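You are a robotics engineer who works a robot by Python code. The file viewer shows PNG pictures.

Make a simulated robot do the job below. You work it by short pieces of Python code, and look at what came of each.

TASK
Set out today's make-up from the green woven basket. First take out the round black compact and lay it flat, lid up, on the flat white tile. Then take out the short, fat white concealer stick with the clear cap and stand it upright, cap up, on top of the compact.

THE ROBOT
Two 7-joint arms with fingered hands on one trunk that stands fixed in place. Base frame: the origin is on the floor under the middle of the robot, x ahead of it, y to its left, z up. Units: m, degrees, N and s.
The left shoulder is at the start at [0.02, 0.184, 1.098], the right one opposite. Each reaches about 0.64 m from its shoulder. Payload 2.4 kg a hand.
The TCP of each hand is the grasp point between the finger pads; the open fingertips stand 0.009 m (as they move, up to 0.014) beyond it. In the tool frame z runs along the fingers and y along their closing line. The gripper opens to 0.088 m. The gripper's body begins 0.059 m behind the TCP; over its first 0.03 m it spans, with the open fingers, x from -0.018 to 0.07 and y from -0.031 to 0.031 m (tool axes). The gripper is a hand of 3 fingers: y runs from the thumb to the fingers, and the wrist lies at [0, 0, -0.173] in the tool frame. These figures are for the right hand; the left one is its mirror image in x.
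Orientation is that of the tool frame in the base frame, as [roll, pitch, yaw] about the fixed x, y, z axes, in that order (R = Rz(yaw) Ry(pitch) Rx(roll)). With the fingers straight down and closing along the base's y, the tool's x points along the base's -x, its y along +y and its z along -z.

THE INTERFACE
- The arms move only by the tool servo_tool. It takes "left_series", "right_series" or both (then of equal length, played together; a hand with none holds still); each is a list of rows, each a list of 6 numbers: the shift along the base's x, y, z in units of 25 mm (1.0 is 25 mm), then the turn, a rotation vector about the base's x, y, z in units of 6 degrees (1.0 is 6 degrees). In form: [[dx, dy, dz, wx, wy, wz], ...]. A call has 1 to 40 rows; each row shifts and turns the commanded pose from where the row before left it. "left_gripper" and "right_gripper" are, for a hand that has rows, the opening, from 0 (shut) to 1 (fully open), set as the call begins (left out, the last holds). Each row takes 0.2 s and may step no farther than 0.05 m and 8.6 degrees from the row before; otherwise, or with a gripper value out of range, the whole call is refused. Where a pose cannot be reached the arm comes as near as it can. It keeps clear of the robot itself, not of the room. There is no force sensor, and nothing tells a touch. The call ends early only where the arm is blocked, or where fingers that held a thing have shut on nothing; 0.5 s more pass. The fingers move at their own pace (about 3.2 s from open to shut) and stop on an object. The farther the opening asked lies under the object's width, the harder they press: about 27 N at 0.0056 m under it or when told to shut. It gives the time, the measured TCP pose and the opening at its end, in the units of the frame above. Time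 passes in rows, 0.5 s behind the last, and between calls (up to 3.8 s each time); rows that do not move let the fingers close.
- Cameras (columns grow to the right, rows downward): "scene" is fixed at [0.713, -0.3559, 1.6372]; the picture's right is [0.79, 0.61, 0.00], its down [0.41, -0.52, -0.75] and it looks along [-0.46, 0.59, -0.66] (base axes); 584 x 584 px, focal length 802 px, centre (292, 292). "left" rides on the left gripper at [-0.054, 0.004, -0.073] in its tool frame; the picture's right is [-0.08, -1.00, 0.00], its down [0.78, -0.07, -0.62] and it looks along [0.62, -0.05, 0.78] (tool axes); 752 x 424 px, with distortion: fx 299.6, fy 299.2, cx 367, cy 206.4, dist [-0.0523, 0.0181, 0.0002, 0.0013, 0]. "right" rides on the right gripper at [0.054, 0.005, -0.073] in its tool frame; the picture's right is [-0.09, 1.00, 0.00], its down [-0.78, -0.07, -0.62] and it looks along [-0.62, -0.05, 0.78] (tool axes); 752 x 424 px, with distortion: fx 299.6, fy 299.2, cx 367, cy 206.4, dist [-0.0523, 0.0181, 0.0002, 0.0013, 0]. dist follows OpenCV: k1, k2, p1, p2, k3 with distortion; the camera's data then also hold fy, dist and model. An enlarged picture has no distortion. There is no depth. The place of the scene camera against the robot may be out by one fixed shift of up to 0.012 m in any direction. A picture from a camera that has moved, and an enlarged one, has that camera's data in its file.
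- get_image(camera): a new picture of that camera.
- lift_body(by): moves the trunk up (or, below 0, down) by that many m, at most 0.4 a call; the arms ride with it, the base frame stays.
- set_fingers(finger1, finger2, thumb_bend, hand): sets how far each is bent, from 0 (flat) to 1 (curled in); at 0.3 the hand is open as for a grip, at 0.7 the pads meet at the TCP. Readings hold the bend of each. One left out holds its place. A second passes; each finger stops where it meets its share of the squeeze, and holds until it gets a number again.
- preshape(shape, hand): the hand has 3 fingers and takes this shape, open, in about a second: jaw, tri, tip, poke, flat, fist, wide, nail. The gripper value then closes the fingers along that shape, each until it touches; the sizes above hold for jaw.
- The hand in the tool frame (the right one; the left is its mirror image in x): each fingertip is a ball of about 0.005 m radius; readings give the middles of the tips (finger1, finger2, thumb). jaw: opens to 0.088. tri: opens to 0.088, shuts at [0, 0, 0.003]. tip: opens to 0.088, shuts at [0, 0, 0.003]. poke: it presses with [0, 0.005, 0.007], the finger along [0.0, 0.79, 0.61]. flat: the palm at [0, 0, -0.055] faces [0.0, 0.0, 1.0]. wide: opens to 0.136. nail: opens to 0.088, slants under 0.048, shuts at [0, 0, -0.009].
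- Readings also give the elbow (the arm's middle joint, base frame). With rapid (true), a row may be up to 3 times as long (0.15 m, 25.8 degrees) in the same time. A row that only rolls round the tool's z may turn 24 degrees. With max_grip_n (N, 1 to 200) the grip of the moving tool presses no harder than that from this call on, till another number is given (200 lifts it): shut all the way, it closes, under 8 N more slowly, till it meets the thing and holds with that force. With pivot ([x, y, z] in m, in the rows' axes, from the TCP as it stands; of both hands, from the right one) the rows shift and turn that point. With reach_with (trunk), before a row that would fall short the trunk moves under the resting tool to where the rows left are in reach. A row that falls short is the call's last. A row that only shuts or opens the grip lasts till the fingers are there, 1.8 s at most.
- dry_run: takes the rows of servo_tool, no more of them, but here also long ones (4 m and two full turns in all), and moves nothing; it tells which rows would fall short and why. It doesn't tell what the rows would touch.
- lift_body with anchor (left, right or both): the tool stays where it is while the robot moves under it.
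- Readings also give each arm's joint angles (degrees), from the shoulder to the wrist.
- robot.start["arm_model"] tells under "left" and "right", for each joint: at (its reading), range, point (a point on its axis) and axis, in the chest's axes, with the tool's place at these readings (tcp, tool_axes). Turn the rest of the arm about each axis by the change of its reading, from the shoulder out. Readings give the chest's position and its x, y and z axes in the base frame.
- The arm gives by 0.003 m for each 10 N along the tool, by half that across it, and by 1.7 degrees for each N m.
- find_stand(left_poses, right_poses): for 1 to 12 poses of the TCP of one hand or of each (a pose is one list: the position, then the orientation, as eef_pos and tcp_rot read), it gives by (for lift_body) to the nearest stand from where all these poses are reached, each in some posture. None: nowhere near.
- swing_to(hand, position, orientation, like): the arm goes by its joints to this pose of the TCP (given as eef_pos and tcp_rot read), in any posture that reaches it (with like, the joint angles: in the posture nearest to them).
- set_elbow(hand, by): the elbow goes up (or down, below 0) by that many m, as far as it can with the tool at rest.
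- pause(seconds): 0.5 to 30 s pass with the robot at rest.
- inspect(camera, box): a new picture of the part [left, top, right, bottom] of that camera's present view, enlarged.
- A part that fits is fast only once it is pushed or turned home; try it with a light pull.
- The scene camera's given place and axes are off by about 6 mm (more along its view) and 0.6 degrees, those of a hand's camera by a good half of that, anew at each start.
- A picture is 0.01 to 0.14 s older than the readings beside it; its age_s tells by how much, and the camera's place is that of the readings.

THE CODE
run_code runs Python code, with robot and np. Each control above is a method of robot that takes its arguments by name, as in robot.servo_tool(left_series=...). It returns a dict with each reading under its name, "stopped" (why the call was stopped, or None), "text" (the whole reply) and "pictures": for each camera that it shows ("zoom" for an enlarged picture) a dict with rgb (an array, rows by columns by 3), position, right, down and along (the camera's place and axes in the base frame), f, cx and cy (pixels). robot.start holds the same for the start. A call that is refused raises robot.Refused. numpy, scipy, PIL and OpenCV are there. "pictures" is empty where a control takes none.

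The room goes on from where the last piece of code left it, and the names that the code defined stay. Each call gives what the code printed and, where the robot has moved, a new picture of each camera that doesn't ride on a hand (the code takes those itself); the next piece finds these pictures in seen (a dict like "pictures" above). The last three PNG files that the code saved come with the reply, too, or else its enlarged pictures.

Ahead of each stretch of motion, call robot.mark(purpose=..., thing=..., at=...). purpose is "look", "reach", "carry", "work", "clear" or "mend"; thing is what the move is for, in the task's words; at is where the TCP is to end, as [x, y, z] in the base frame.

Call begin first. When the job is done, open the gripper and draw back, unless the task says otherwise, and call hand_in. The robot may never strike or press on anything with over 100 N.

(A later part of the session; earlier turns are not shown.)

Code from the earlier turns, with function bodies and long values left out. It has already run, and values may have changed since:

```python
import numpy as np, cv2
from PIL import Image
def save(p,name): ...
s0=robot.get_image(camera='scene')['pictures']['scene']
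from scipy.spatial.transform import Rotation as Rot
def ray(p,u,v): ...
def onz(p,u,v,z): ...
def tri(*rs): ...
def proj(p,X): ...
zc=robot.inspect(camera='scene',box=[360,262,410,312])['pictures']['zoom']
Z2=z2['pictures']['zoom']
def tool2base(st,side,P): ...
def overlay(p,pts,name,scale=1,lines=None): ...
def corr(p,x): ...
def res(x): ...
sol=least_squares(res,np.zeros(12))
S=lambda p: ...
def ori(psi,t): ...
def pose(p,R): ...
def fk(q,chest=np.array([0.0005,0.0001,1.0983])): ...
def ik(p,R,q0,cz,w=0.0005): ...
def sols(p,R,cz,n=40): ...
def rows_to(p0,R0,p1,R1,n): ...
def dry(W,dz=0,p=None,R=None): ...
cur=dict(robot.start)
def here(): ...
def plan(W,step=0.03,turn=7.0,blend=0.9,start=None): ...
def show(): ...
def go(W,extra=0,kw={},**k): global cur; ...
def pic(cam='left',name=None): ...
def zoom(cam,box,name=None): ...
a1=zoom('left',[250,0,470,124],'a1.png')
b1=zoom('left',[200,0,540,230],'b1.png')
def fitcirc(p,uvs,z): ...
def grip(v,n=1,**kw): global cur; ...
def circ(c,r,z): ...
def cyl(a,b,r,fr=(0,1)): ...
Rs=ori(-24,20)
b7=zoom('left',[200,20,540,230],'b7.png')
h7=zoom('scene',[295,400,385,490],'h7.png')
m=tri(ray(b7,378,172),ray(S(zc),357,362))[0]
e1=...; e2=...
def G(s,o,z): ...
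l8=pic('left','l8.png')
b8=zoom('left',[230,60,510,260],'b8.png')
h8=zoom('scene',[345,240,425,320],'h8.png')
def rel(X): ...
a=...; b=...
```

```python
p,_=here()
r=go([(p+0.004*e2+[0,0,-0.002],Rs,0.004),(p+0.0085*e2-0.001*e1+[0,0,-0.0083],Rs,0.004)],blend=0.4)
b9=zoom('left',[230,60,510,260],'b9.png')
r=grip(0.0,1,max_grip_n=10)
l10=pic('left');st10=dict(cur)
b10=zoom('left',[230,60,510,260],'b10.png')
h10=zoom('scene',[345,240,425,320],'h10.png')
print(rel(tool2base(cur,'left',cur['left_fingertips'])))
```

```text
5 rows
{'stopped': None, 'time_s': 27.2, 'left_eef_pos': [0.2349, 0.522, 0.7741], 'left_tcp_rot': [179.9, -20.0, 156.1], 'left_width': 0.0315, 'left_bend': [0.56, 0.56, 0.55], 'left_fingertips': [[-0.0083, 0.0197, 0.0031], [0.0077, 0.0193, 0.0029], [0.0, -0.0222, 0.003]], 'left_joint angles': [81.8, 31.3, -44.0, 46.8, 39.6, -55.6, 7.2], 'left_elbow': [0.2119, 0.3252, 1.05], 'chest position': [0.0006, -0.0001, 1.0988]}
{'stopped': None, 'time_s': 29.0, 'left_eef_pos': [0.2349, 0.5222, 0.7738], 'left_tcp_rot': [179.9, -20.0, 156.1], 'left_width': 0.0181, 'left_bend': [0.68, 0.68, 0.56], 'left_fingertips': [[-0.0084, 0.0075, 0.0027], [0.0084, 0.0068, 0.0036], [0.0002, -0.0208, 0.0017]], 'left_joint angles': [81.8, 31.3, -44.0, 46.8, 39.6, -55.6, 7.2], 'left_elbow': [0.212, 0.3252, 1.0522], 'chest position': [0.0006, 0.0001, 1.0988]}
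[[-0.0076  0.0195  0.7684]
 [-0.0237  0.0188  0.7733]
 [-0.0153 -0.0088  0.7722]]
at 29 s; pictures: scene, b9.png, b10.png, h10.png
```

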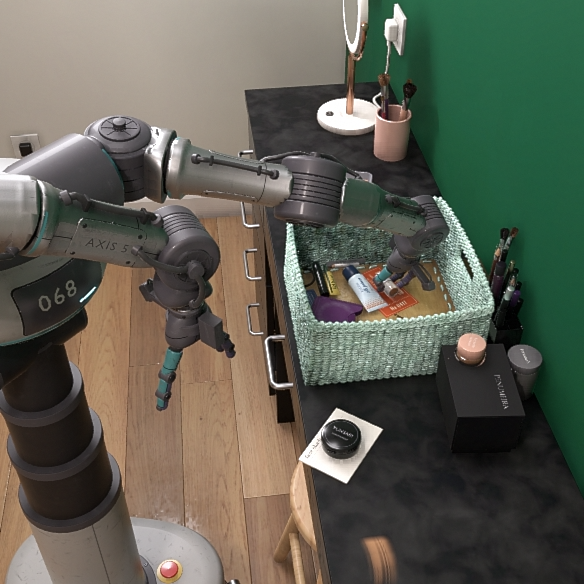

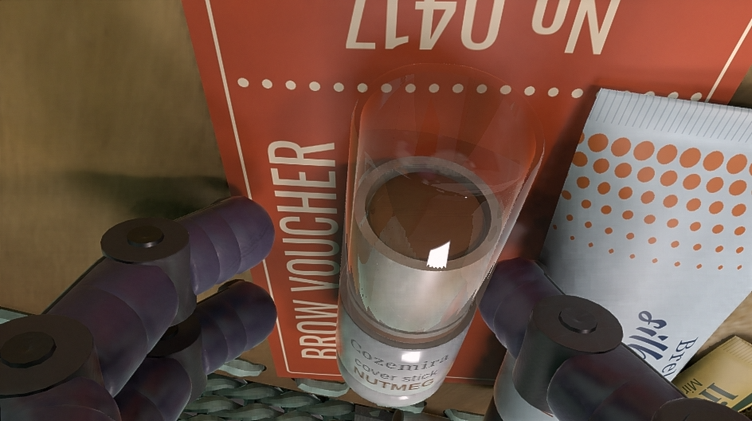

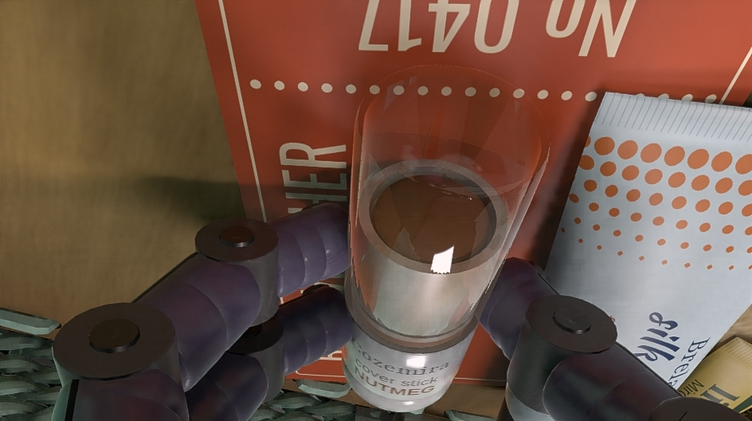

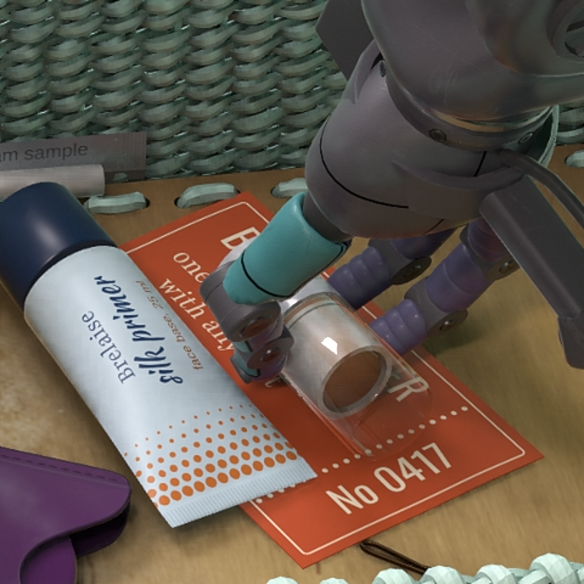

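```python
lid=[(196,212),(421,222),(303,136),(313,300)]
for z in (0.772,0.775,0.778): print(z,fitcirc(S(h7),lid,z))
p,_=here()
def path(phi,phim,tm,ym):
    return [(p+[0,0,0.03],Rs,0.012),([0.25,0.49,0.93],Rs),([0.345,ym,0.94],ori(phim,tm)),([0.349,0.224,0.88],ori(phi,-70)),([0.349,0.224,0.80],ori(phi,-70))]
for phi in (0,10,20):
    for phim,tm,ym in [(-10,-25,0.28),(0,-20,0.28),(15,-15,0.26),(30,-12,0.24),(40,-12,0.225)]:
        rows,_,_=plan(path(phi,phim,tm,ym),turn=8)
        print(phi,phim,tm,ym,len(rows),robot.dry_run(left_series=rows)['text'].split('\n')[0][:150])
```

```text
0.772 (array([0.348 , 0.2203]), np.float64(0.022599533867559245))
0.775 (array([0.3492, 0.2182]), np.float64(0.02252129136590289))
0.778 (array([0.3505, 0.2162]), np.float64(0.02244304886424343))
0 -10 -25 0.28 27 every row is in reach
0 0 -20 0.28 28 every row is in reach
0 15 -15 0.26 29 every row is in reach
0 30 -12 0.24 31 every row is in reach
0 40 -12 0.225 32 every row is in reach
10 -10 -25 0.28 28 every row is in reach
10 0 -20 0.28 28 every row is in reach
10 15 -15 0.26 29 every row is in reach
10 30 -12 0.24 30 every row is in reach
10 40 -12 0.225 31 every row is in reach
20 -10 -25 0.28 28 every row is in reach
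20 0 -20 0.28 28 every row is in reach
20 15 -15 0.26 29 every row is in reach
20 30 -12 0.24 30 every row is in reach
20 40 -12 0.225 31 every row is in reach
at 29 s; pictures: scene
```

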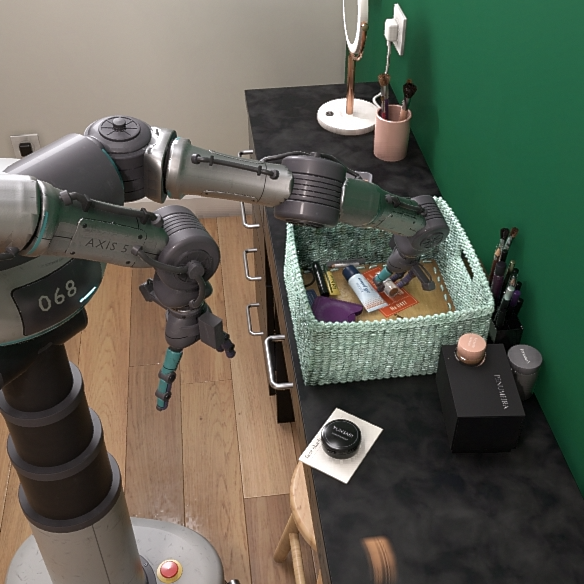

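```python
robot.mark(purpose='carry',thing='white concealer stick',at=[0.349,0.224,0.802])
r=go([(p+[0.002,0,0.03],Rs,0.012),([0.255,0.485,0.925],ori(-20,12))],blend=0.7)
l11=pic('left');st11=dict(cur)
b11=zoom('left',[230,60,510,260],'b11.png')
u,v=proj(S(s0),cur['left_eef_pos'])[0]
h11=zoom('scene',[u-45,v-45,u+45,v+45],'h11.png')
for phi in (10,15,20):
    rows,_,_=plan(path(phi,10,-18,0.27)[2:],turn=8)
    print(phi,len(rows),robot.dry_run(left_series=rows)['text'].split('\n')[0][:150])
```

```text
10 rows
{'stopped': None, 'time_s': 31.4, 'left_eef_pos': [0.2547, 0.4843, 0.9244], 'left_tcp_rot': [180.0, -12.1, 160.0], 'left_width': 0.0181, 'left_bend': [0.68, 0.68, 0.56], 'left_fingertips': [[-0.0084, 0.0075, 0.0027], [0.0084, 0.0068, 0.0036], [0.0002, -0.0208, 0.0017]], 'left_joint angles': [117.0, 18.2, -57.9, 76.6, 36.7, -60.7, 0.0], 'left_elbow': [0.2251, 0.2797, 1.1854], 'chest position': [0.0006, 0.0001, 1.0979]}
10 21 every row is in reach
15 21 every row is in reach
20 21 every row is in reach
at 31 s; pictures: scene, b11.png, h11.png
```

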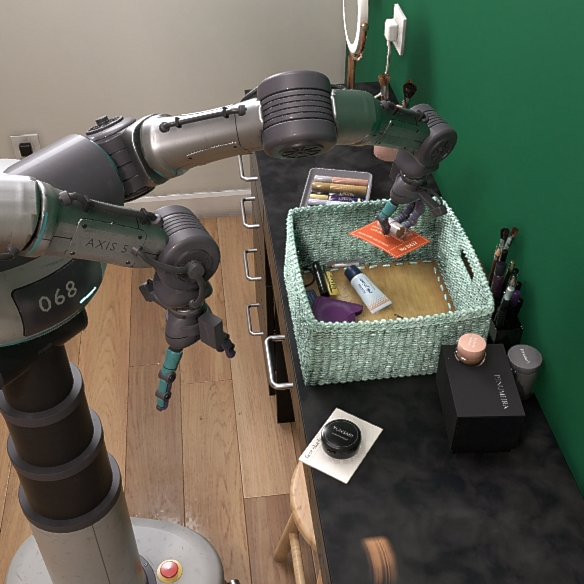

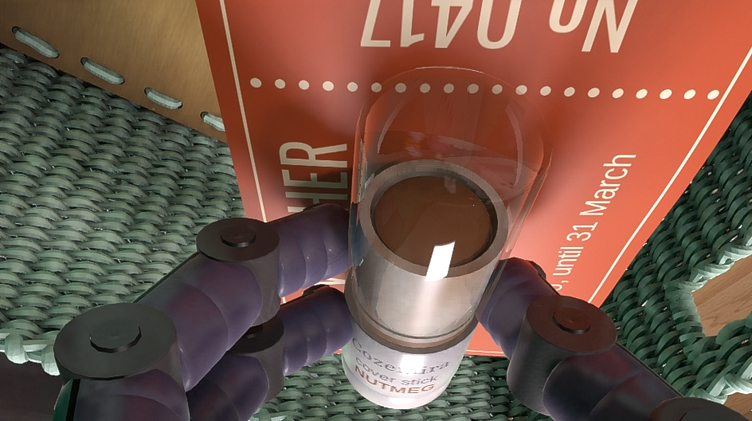

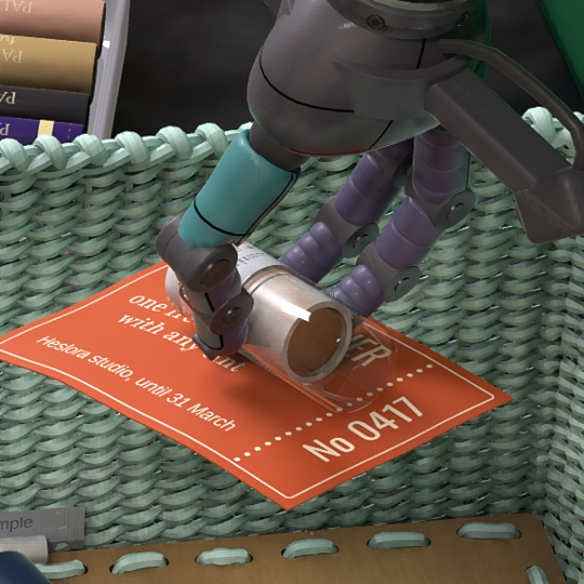

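```python
h12=zoom('scene',[320,200,460,340],'h12.png')
l12=pic('left','l12.png')
h13=zoom('scene',[375,212,420,257],'h13.png')
print('voucher at first',[rel(onz(S(Z2),*uv,0.7598))[0] for uv in [(140,124),(160,424),(345,345)]], rel(onz(S(h8),524,468,0.7598)))
print('tube at first',[rel(onz(S(h8),*uv,0.765))[0] for uv in [(315,472),(176,530)]],rel(onz(S(h8),30,230,0.771)))
```

```text
voucher at first [array([-0.0767,  0.0285,  0.7598]), array([ 0.034 , -0.0367,  0.7598]), array([0.0316, 0.0261, 0.7598])] [[0.0338 0.0299 0.7598]]
tube at first [array([ 0.0173, -0.0152,  0.765 ]), array([ 0.0186, -0.0523,  0.765 ])] [[-0.0778 -0.0312  0.771 ]]
at 31 s; pictures: h12.png, l12.png, h13.png
```

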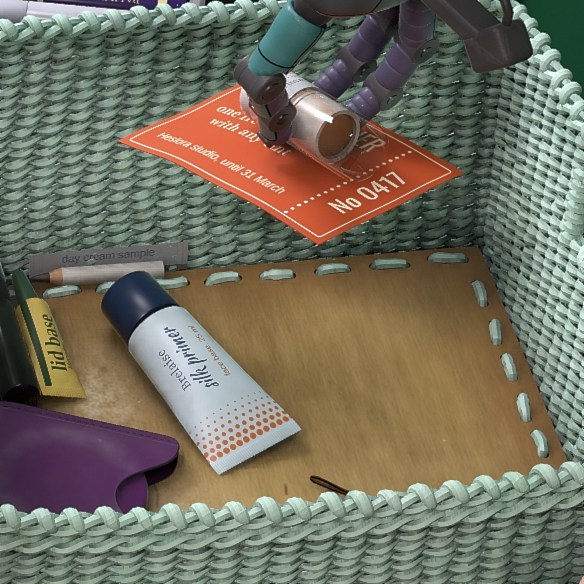

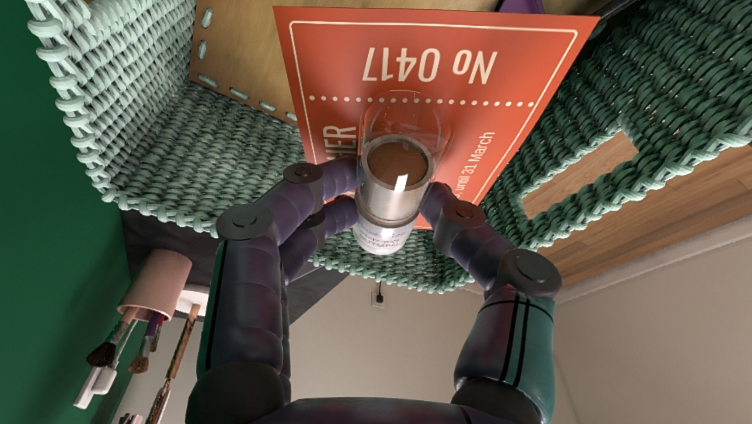

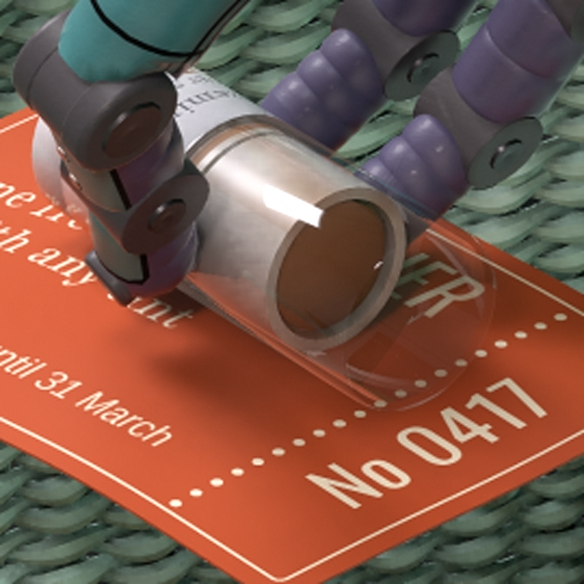

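```python
print('tube now',[rel(onz(S(h12),*uv,0.764))[0] for uv in [(301,429),(219,475)]],rel(onz(S(h12),130,300,0.771)),rel(onz(S(h12),205,322,0.769)))
print('pin',rel(onz(S(h12),311,478,0.760)),rel([0.317,0.481,0.76]))
print('wall foot',[rel(onz(S(h12),*uv,0.7595))[0] for uv in [(200,268),(330,256),(475,246)]])
V0=np.array([G(-0.077,0.029,0.7598),G(0.034,0.029,0.7598),G(0.034,-0.037,0.7598),G(-0.077,-0.037,0.7598),G(-0.077,0.029,0.7598)])
def Vat(ds,do,ang):
    c=G(-0.015,0,0.7598);return Rot.from_euler('z',ang,degrees=True).apply(V0-c)+c+ds*e1+do*e2
V1=Vat(0.009,0.025,6);print(V1[:4].mean(0)-V0[:4].mean(0))
overlay(S(h12),None,'o1.png',1.5,[V0,V1])
```

```text
tube now [array([ 0.0159, -0.0064,  0.764 ]), array([ 0.0228, -0.0485,  0.764 ])] [[-0.0753 -0.0287  0.771 ]] [[-0.0513 -0.0082  0.769 ]]
pin [[ 0.0376 -0.0158  0.76  ]] [[0.0772 0.0077 0.76  ]]
wall foot [array([-0.0905,  0.015 ,  0.7595]), array([-0.0715,  0.0665,  0.7595]), array([-0.0482,  0.1231,  0.7595])]
[0.0185 0.0184 0.    ]
at 31 s; pictures: o1.png
```

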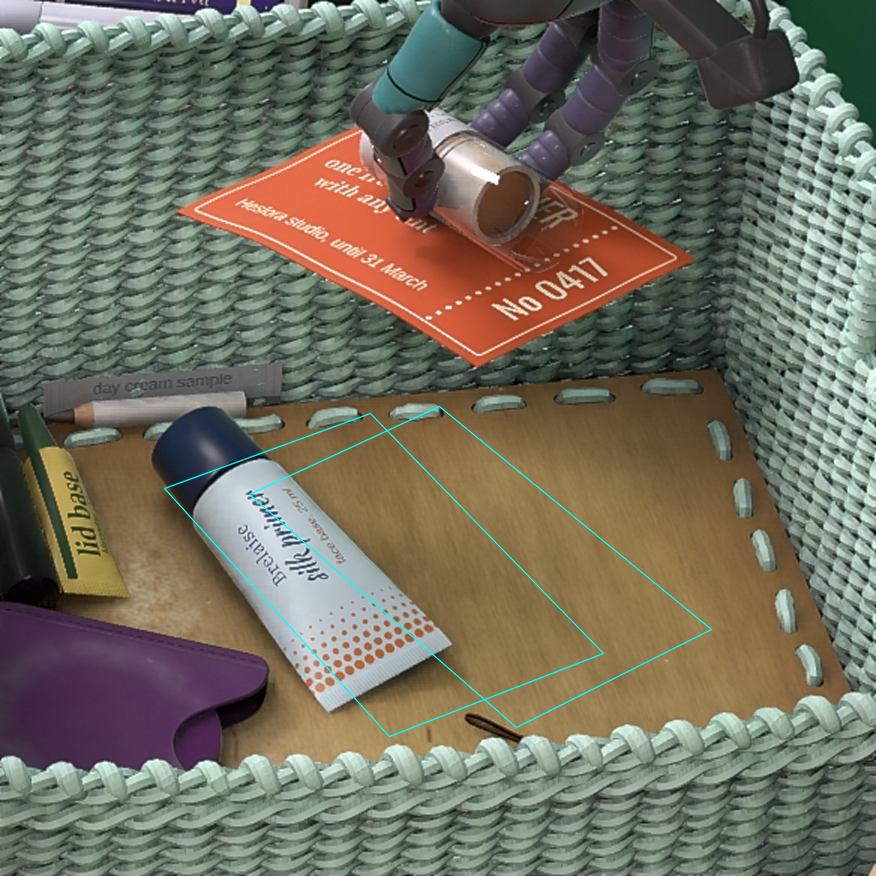

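```python
pg=np.array(st10['left_eef_pos'])
A0=G(-0.015,0.0053,0.771)            # stick axis at the grasp
dv=0.0275*e2+0.012*e1
def rolled(a,dz=0):
    Q=Rot.from_rotvec(e1*np.radians(a));return (A0+dv+Q.apply(pg-A0)+[0,0,dz],Q*Rs)
W=[(pg+dv+[0.003,0,0.03],Rs,0.028),(pg+dv+[0,0,0.001],Rs,0.01),rolled(8,0),rolled(16,0),rolled(23,0)]
rows,_,_=plan(W,turn=5,blend=0.5);print(robot.dry_run(left_series=rows)['text'])
robot.mark(purpose='mend',thing='voucher clinging to the concealer stick',at=[float(a) for a in W[-1][0]])
r=go(W,turn=5,blend=0.5)
l14=pic('left','l14.png');st14=dict(cur)
b14=zoom('left',[230,60,510,260],'b14.png')
h14=zoom('scene',[345,230,445,330],'h14.png')
print(rel(tool2base(cur,'left',cur['left_fingertips'])))
```

```text
left hand would fall short: row 7 (row 7: the arm is stretched; short by 0.005 m and 0.0 degrees; another posture of the arm reaches the last pose; with reach_with the robot looks for a place from which the rows are in reach)
left fingertips at the last pose, as now bent (base frame): [[0.266, 0.547, 0.775], [0.251, 0.55, 0.779], [0.248, 0.524, 0.767]]
15 rows
{'stopped': None, 'time_s': 33.4, 'left_eef_pos': [0.2583, 0.5428, 0.8032], 'left_tcp_rot': [180.0, -19.7, 156.1], 'left_width': 0.0181, 'left_bend': [0.68, 0.68, 0.56], 'left_fingertips': [[-0.0084, 0.0075, 0.0027], [0.0084, 0.0068, 0.0036], [0.0002, -0.0208, 0.0017]], 'left_joint angles': [69.4, 43.9, -43.7, 7.5, 40.6, -77.1, 19.1], 'left_elbow': [0.1635, 0.3646, 1.0239], 'chest position': [0.0003, 0.0004, 1.0973]}
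[[ 0.0054  0.0478  0.7978]
 [-0.0107  0.0471  0.8026]
 [-0.0023  0.0195  0.8017]]
at 33 s; pictures: scene, l14.png, b14.png, h14.png
```

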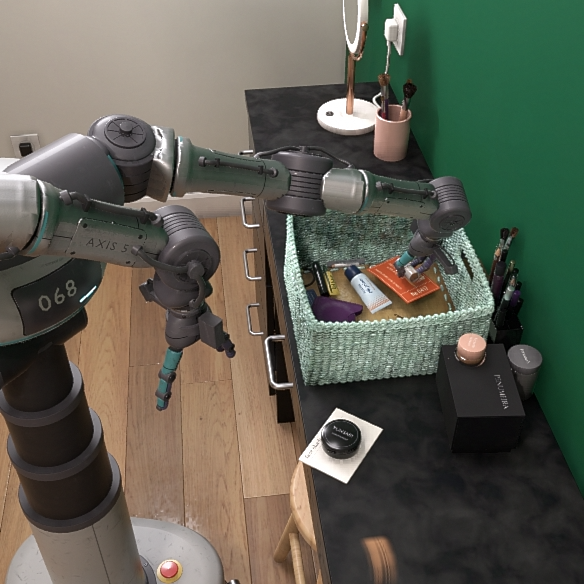

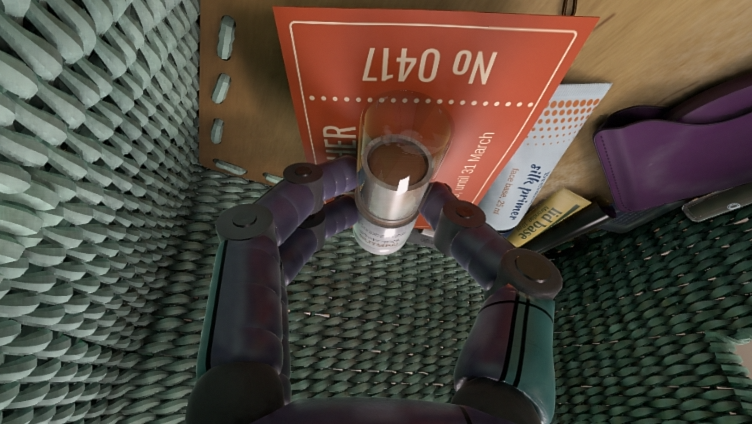

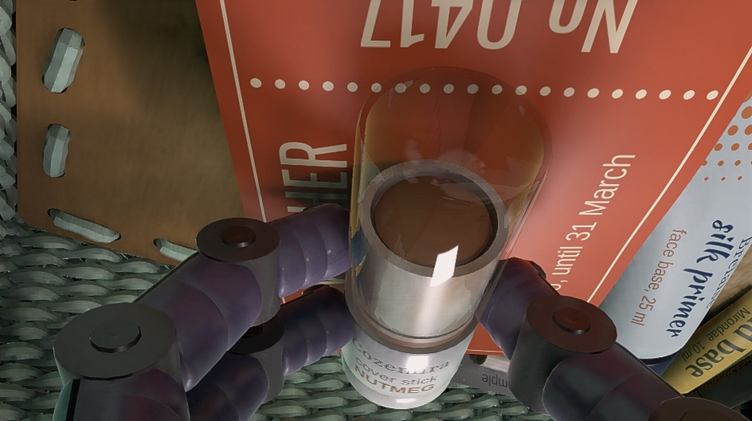

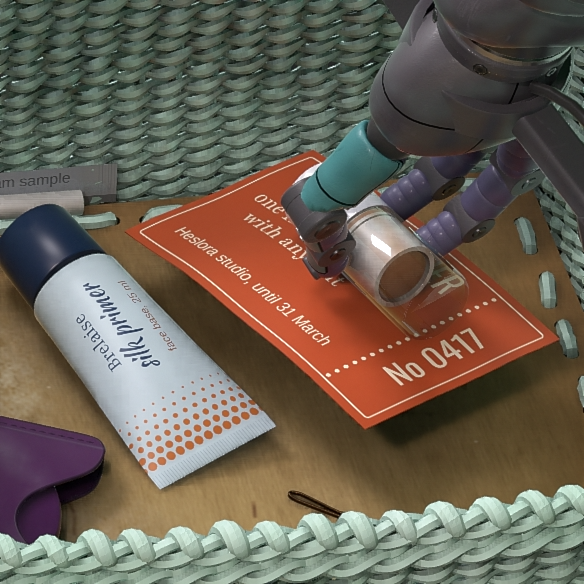

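```python
def ok(W,**k):
    rows,_,_=plan(W,**k);t=robot.dry_run(left_series=rows)['text'];print(t.split('\n')[0]);return t.startswith('every')
dv=0.0215*e2+0.012*e1
W=[rolled(12,0.028),rolled(23,0.017)+(0.01,),rolled(23,0.0005)+(0.005,)]
if ok(W,turn=6,blend=0.5):
    robot.mark(purpose='mend',thing='voucher clinging to the concealer stick',at=[float(a) for a in W[-1][0]])
    r=go(W,turn=6,blend=0.5)
    l15=pic('left','l15.png');st15=dict(cur)
    b15=zoom('left',[230,60,510,260],'b15.png')
    h15=zoom('scene',[345,230,445,330],'h15.png')
    print(W[-1][0],rel(tool2base(cur,'left',cur['left_fingertips'])))
```

```text
every row is in reach
10 rows
{'stopped': None, 'time_s': 35.9, 'left_eef_pos': [0.253, 0.5333, 0.7764], 'left_tcp_rot': [155.7, -18.4, 164.2], 'left_width': 0.0181, 'left_bend': [0.68, 0.68, 0.56], 'left_fingertips': [[-0.0084, 0.0075, 0.0027], [0.0084, 0.0068, 0.0036], [0.0002, -0.0208, 0.0017]], 'left_joint angles': [86.6, 20.5, -44.8, 67.5, 41.2, -24.4, 13.8], 'left_elbow': [0.2382, 0.2838, 1.0668], 'chest position': [-0.0008, 0.0009, 1.097]}
[0.2539 0.5355 0.7767] [[ 0.0044  0.0385  0.7743]
 [-0.0117  0.0359  0.7786]
 [-0.0033  0.0109  0.7669]]
at 36 s; pictures: scene, l15.png, b15.png, h15.png
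```

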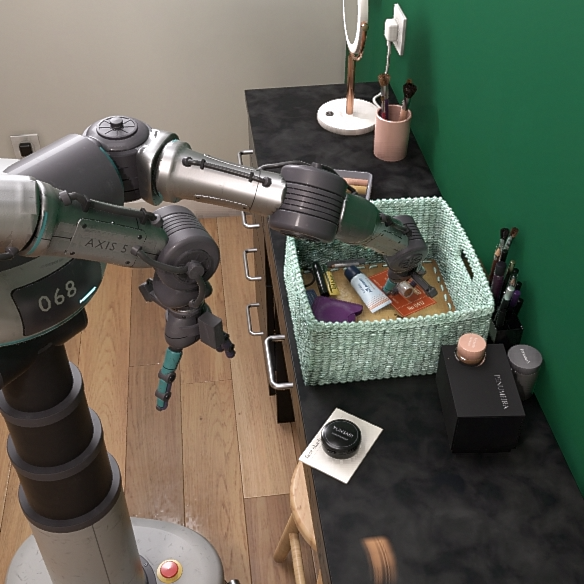

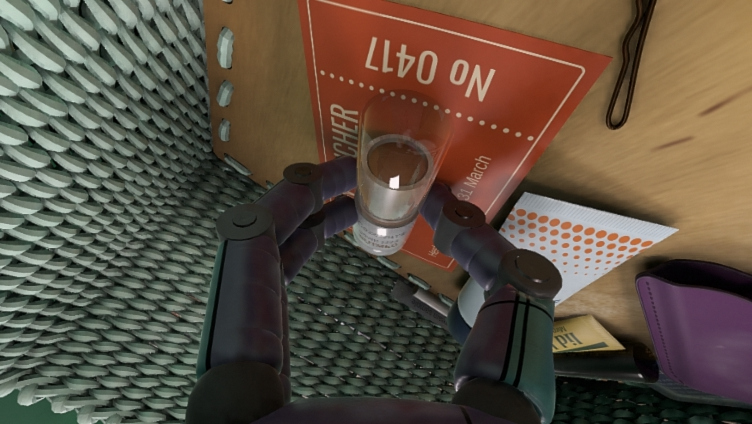

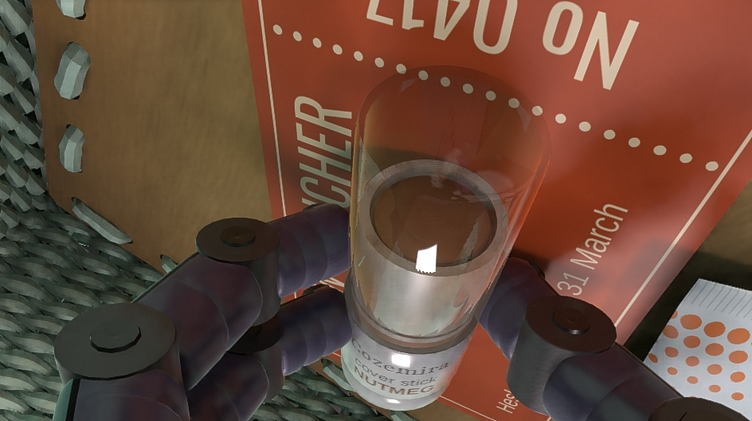

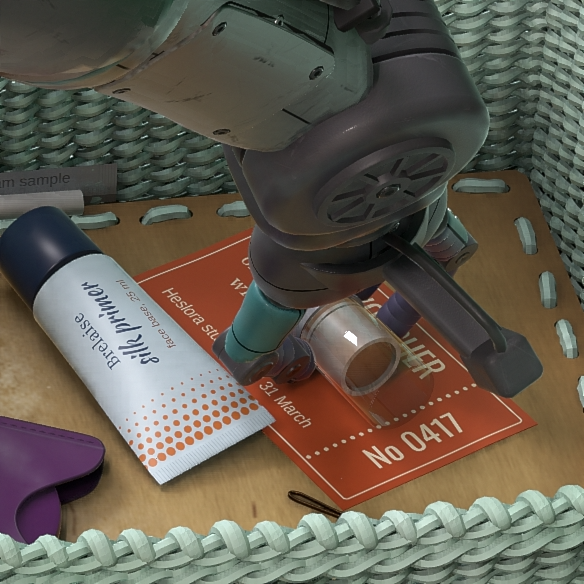

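```python
robot.mark(purpose='carry',thing='white concealer stick',at=[0.349,0.224,0.802])
W=[rolled(23,0.012)+(0.008,),rolled(20,0.04)+(0.015,)]
if ok(W,blend=0.5):
    r=go(W,blend=0.5)
    l16=pic('left','l16.png');st16=dict(cur)
    b16=zoom('left',[230,60,510,260],'b16.png')
    h16=zoom('scene',[345,230,445,330],'h16.png')
```

```text
every row is in reach
6 rows
{'stopped': None, 'time_s': 37.4, 'left_eef_pos': [0.2548, 0.5349, 0.8142], 'left_tcp_rot': [158.3, -18.6, 163.2], 'left_width': 0.0181, 'left_bend': [0.68, 0.68, 0.56], 'left_fingertips': [[-0.0084, 0.0075, 0.0027], [0.0084, 0.0068, 0.0036], [0.0002, -0.0208, 0.0017]], 'left_joint angles': [95.2, 20.6, -47.7, 71.8, 38.2, -28.9, 10.3], 'left_elbow': [0.2381, 0.2877, 1.0983], 'chest position': [-0.0007, 0.0009, 1.0969]}
at 37 s; pictures: scene, l16.png, b16.png, h16.png
```

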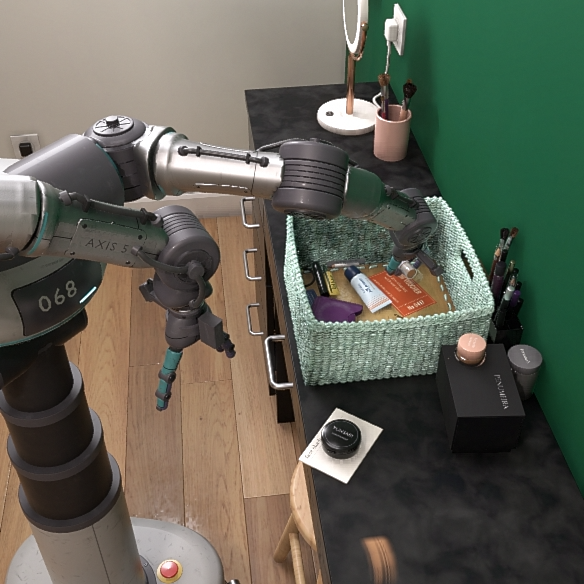

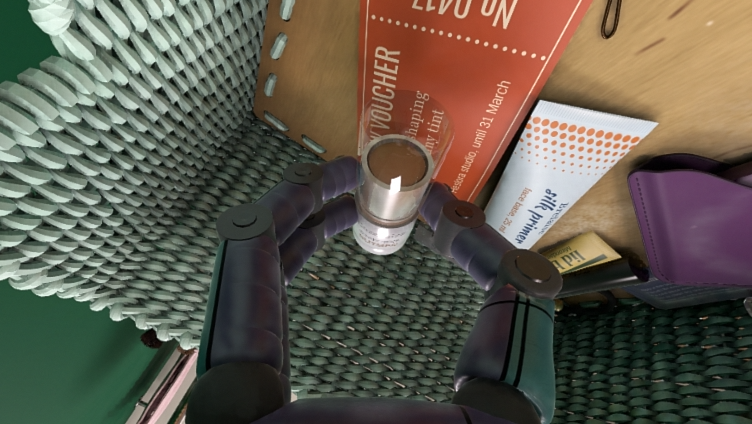

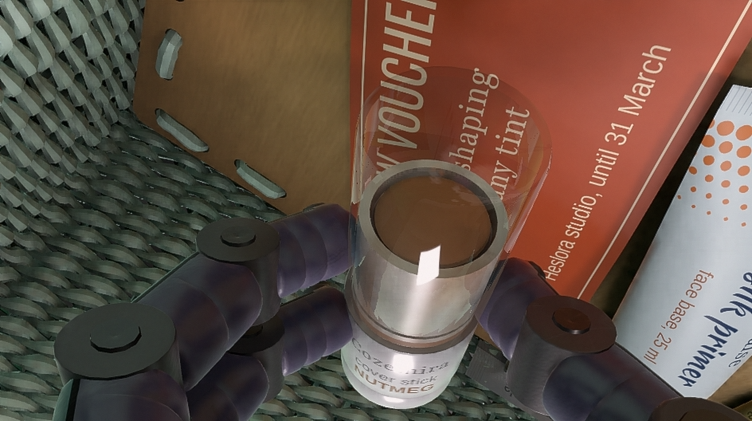

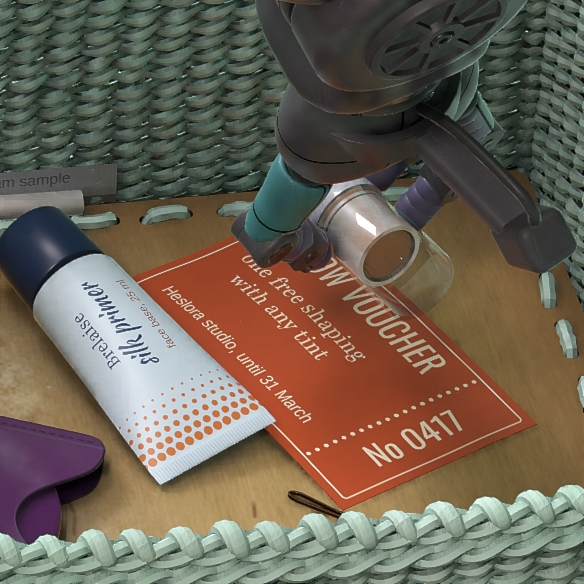

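```python
print('voucher corner shift',onz(S(h16),538,424,0.7598)-onz(S(h8),524,468,0.7598))
R10=Rot.from_euler('xyz',st10['left_tcp_rot'],degrees=True)
E=[rel(onz(b10,*uv,0.771))[0] for uv in [(352,150),(548,170),(345,285),(487,305),(342,360),(460,372),(433,219)]];print(np.array(E))
ax_t=R10.inv().apply(e1);base_t=R10.inv().apply(G(-0.041,0.0053,0.771)-pg);print(ax_t,base_t)
Rp=ori(15,-70);Cc=np.array([0.350,0.218,0.775])
pp=Cc-Rp.apply(base_t);print(pp)
W=[([0.265,0.50,0.925],ori(-18,10)),([0.345,0.27,0.94],ori(10,-18)),([pp[0],pp[1],0.885],Rp),(pp+[0,0,0.02],Rp,0.02)]
if ok(W+[(pp,Rp)],turn=8) and ok(W,turn=8):
    robot.mark(purpose='carry',thing='white concealer stick',at=[float(a) for a in pp])
    r=go(W,turn=8)
    l17=pic('left','l17.png');st17=dict(cur)
    h17=zoom('scene',[285,360,395,470],'h17.png')
    r17=zoom('right',[460,20,680,180],'r17.png')
```

```text
voucher corner shift [0.0243 0.0233 0.    ]
[[ 0.0108  0.0159  0.771 ]
 [ 0.0103 -0.007   0.771 ]
 [-0.0169  0.0154  0.771 ]
 [-0.0197 -0.0072  0.771 ]
 [-0.0422  0.0147  0.771 ]
 [-0.044  -0.008   0.771 ]
 [-0.      0.0047  0.771 ]]
[-0.9397 -0.0011 -0.342 ] [ 0.0239 -0.0067  0.0117]
[0.3456 0.2237 0.8014]
every row is in reach
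every row is in reach
26 rows
{'stopped': None, 'time_s': 43.2, 'left_eef_pos': [0.3461, 0.2246, 0.8223], 'left_tcp_rot': [-179.3, 69.9, -165.0], 'left_width': 0.0181, 'left_bend': [0.68, 0.68, 0.56], 'left_fingertips': [[-0.0084, 0.0075, 0.0027], [0.0084, 0.0068, 0.0036], [0.0002, -0.0208, 0.0017]], 'left_joint angles': [88.4, 31.3, 23.2, 120.7, -7.6, 96.9, 62.1], 'left_elbow': [0.2304, 0.3001, 1.0688], 'chest position': [-0.0007, 0.0009, 1.0971]}
at 43 s; pictures: scene, l17.png, h17.png, r17.png
```

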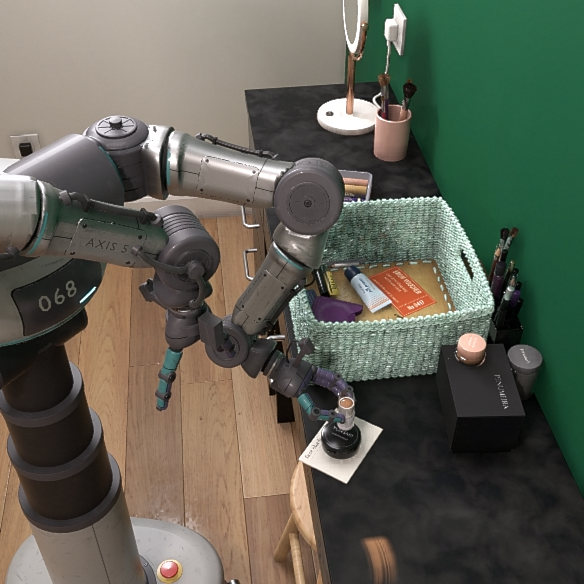

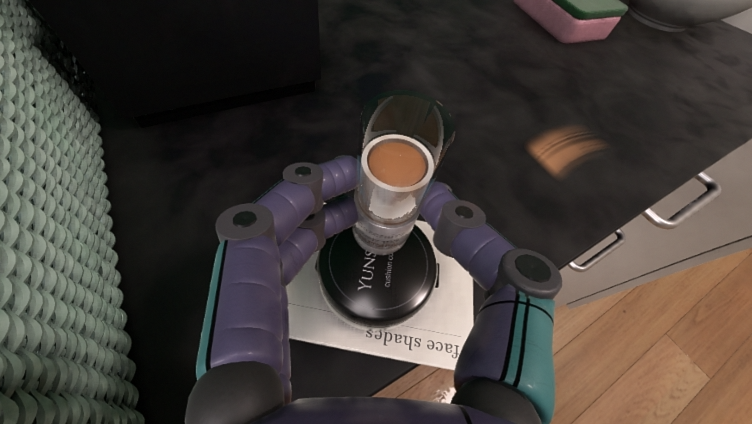

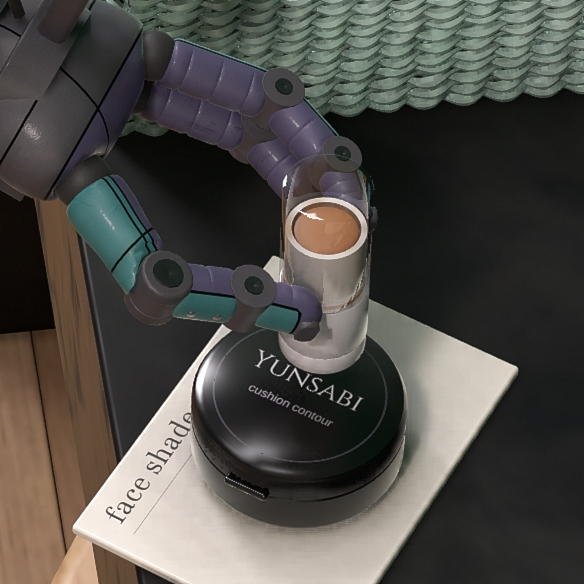

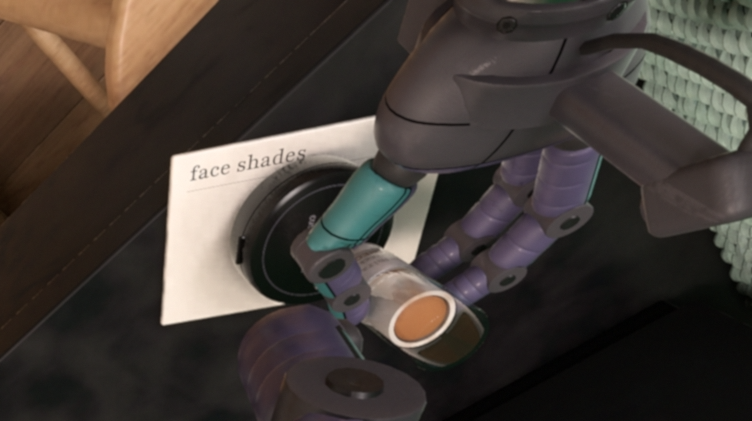

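```python
b17=zoom('left',[270,80,500,340])
h18=zoom('scene',[312,385,382,462])
RC=lambda p:corr(p,sol.x[6:])
M1=tri(ray(S(h17),328,228),ray(l17,397.5,163));M2=tri(ray(S(h17),328,228),ray(RC(r17),422,319));print(M1,M2)
Y1=tri(ray(S(h17),262,365),ray(l17,372,286));print(Y1)
for z in (0.772,0.775,0.778): print(z,fitcirc(S(h7),lid,z))
mo=M1[0]
L=cyl(mo-[0,0,0.041],mo+[0,0,0.015],0.0114,(0,0.41,1))+[circ(fitcirc(S(h7),lid,0.775)[0],0.0225,0.775)]
overlay(S(h18),[mo],'o1.png',1.6,L);overlay(b17,[mo],'o2.png',2,L);overlay(RC(r17),[mo],'o3.png',1.6,L)
```

```text
(array([0.3508, 0.22  , 0.8365]), [0.0009586297087264436, 0.000958629708726468]) (array([0.3518, 0.2202, 0.8384]), [0.0004908847929266593, 0.0004908847929265191])
(array([0.3355, 0.2167, 0.7757]), [0.0009809263013866097, 0.0009809263013866043])
0.772 (array([0.348 , 0.2203]), np.float64(0.022599533867559245))
0.775 (array([0.3492, 0.2182]), np.float64(0.02252129136590289))
0.778 (array([0.3505, 0.2162]), np.float64(0.02244304886424343))
at 43 s; pictures: o1.png, o2.png, o3.png
```

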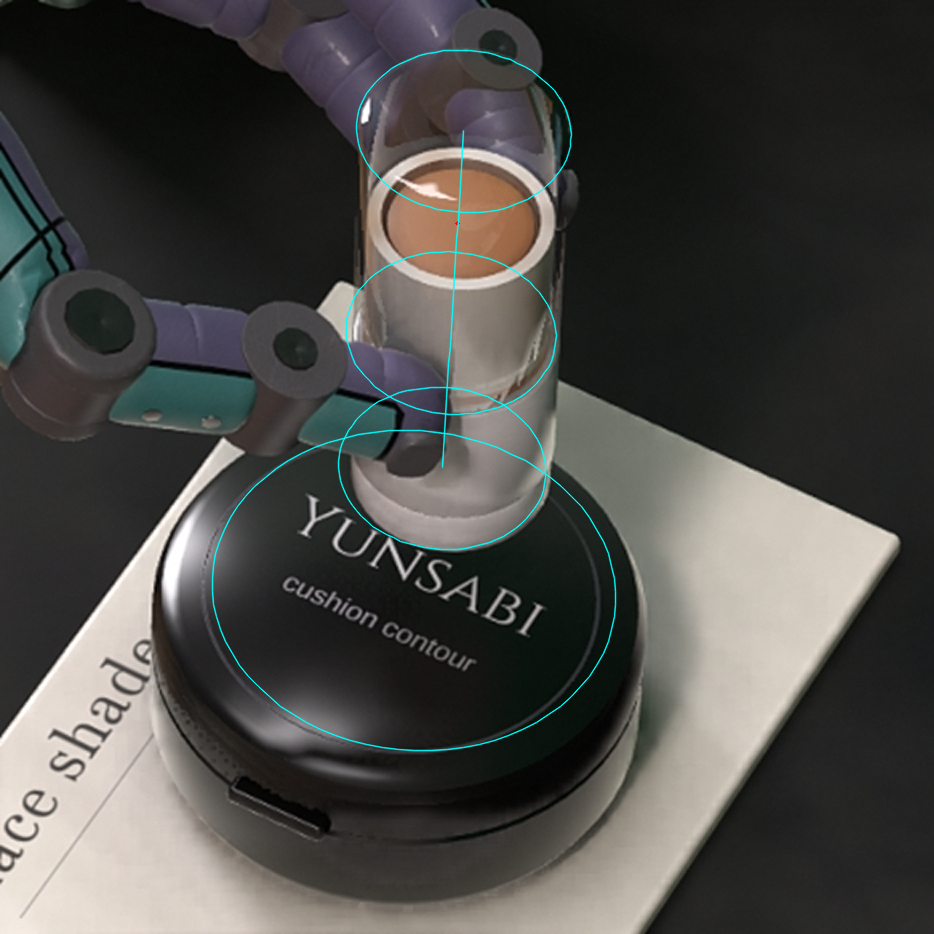

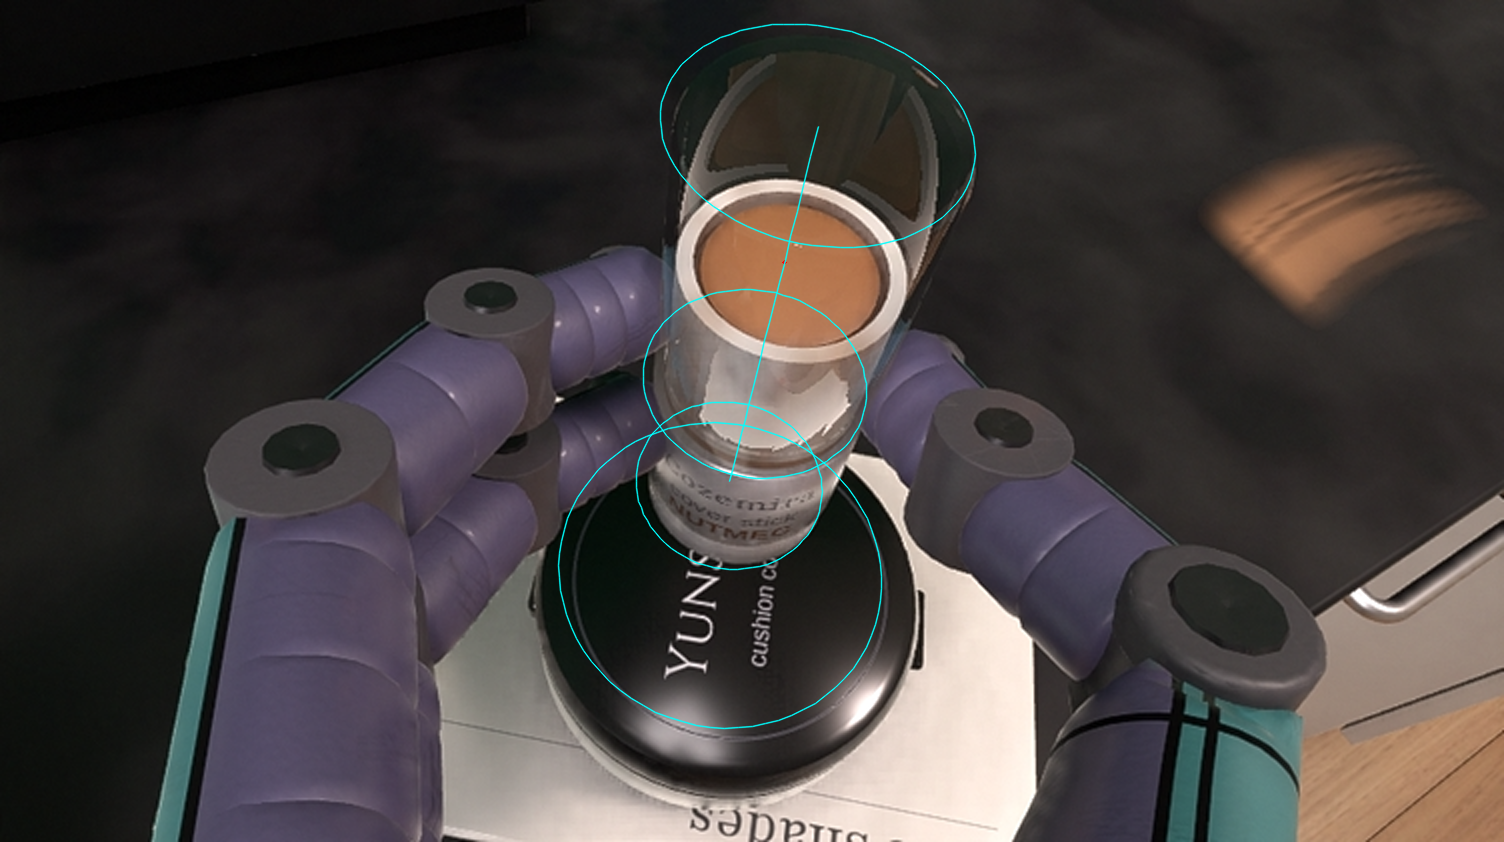

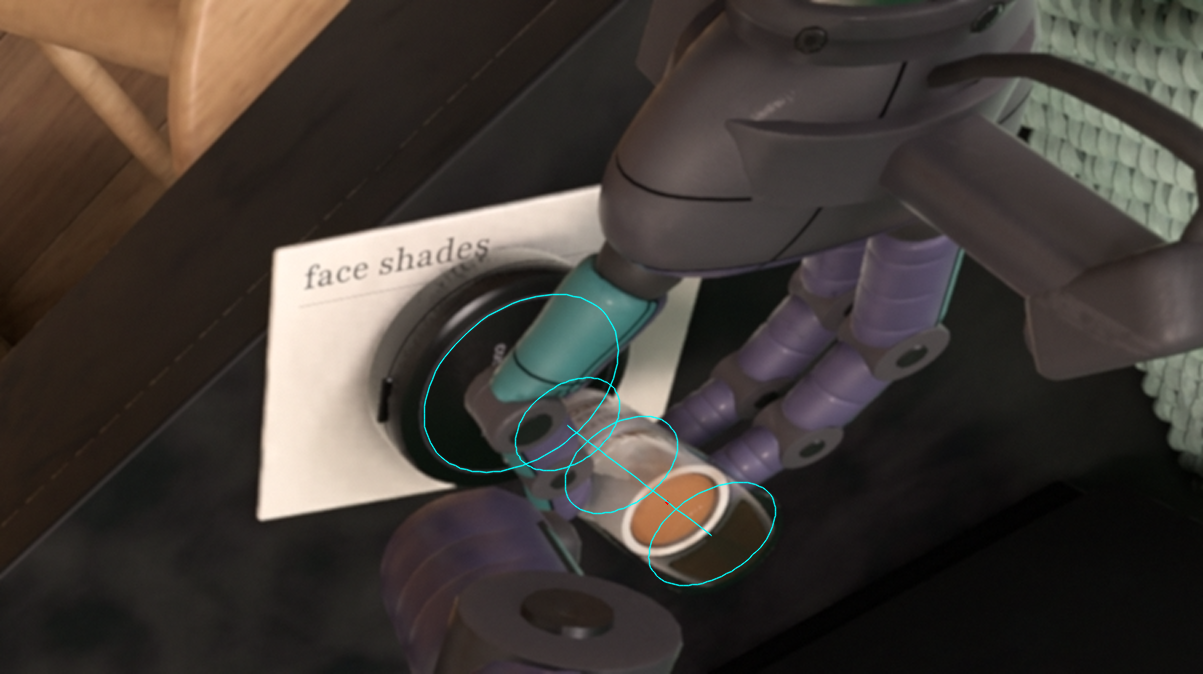

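```python
p,_=here()
tgt=p+[-0.0028,-0.0027,-0.0205]
W=[(tgt+[0,0,0.006],Rp,0.008),(tgt,Rp,0.003)]
if ok(W,blend=0.5):
    r=go(W,blend=0.5);print(tgt)
    l19=pic('left');st19=dict(cur)
    b19=zoom('left',[270,80,500,340],'b19.png')
    h19=zoom('scene',[312,385,382,462],'h19.png')
    r19=zoom('right',[460,20,680,180],'r19.png')
```

```text
every row is in reach
6 rows
{'stopped': None, 'time_s': 44.5, 'left_eef_pos': [0.343, 0.2218, 0.8016], 'left_tcp_rot': [179.5, 69.8, -165.6], 'left_width': 0.0181, 'left_bend': [0.68, 0.68, 0.56], 'left_fingertips': [[-0.0084, 0.0075, 0.0027], [0.0084, 0.0068, 0.0036], [0.0002, -0.0208, 0.0017]], 'left_joint angles': [83.3, 29.1, 24.5, 115.9, -7.2, 97.2, 63.2], 'left_elbow': [0.2281, 0.2924, 1.0495], 'chest position': [-0.0008, 0.0009, 1.0971]}
[0.3433 0.2219 0.8018]
at 45 s; pictures: scene, b19.png, h19.png, r19.png
```

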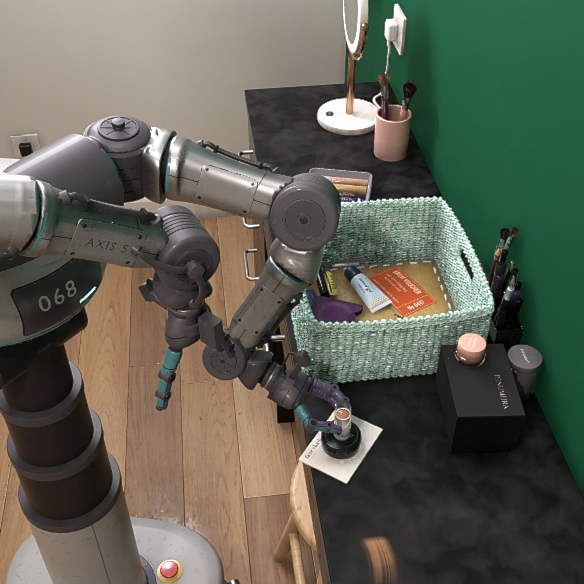

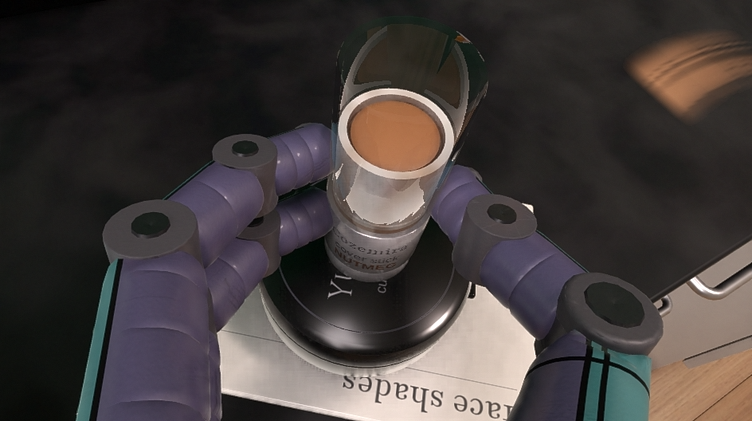

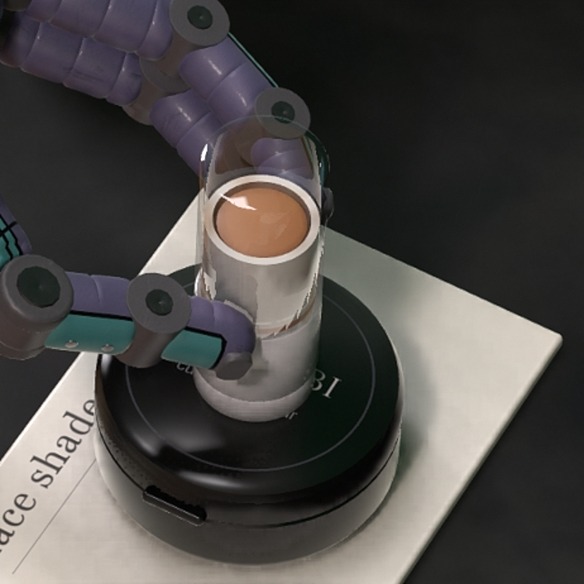

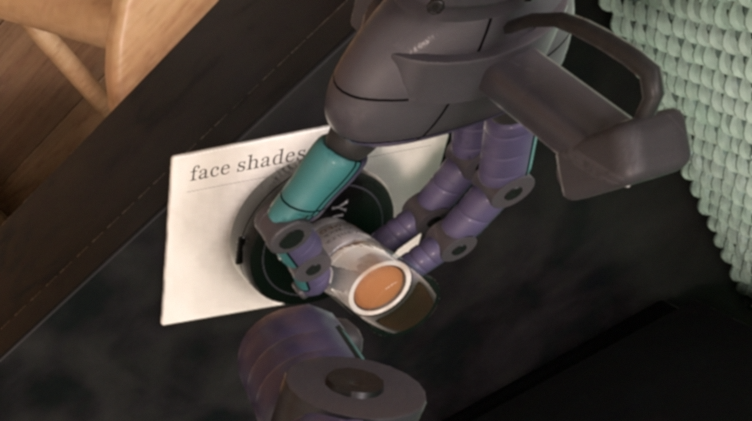

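```python
c19=zoom('left',[320,210,440,320]);g19=zoom('scene',[320,412,362,454])
Image.fromarray(np.clip((c19['rgb']/255.)**0.6*255,0,255).astype(np.uint8)).resize((1504,842),Image.LANCZOS).save('o1.png')
Image.fromarray(np.clip((g19['rgb']/255.)**0.6*255,0,255).astype(np.uint8)).resize((1168,1168),Image.LANCZOS).save('o2.png')
def shift(a,b,box):
    x0,y0,x1,y1=box;f=lambda p:cv2.cvtColor(p['rgb'],cv2.COLOR_RGB2GRAY)[y0:y1,x0:x1].astype(np.float32)
    return cv2.phaseCorrelate(f(a),f(b),cv2.createHanningWindow((x1-x0,y1-y0),cv2.CV_32F))
print('in hand',shift(b17,b19,(325,75,470,200)),shift(b17,b19,(325,225,415,280)),'compact',shift(h18,h19,(120,460,260,560)))
print(tri(ray(S(h18),288,137),ray(RC(r17),422,319)),tri(ray(S(h19),262.5,219),ray(RC(r19),379.5,288)))
```

```text
in hand ((0.18754082316270626, -1.1113767521773283), 0.9319754436747233) ((0.1707296248719814, -0.5451117807443353), 0.6595725501025165) compact ((-0.19235172213474527, 0.12299117032890194), 0.8629524739583333)
(array([0.3517, 0.2199, 0.8386]), [0.0006568928378849895, 0.0006568928378849959]) (array([0.3495, 0.2166, 0.818 ]), [0.0003731712217513485, 0.00037317122175132926])
at 45 s; pictures: o1.png, o2.png
```

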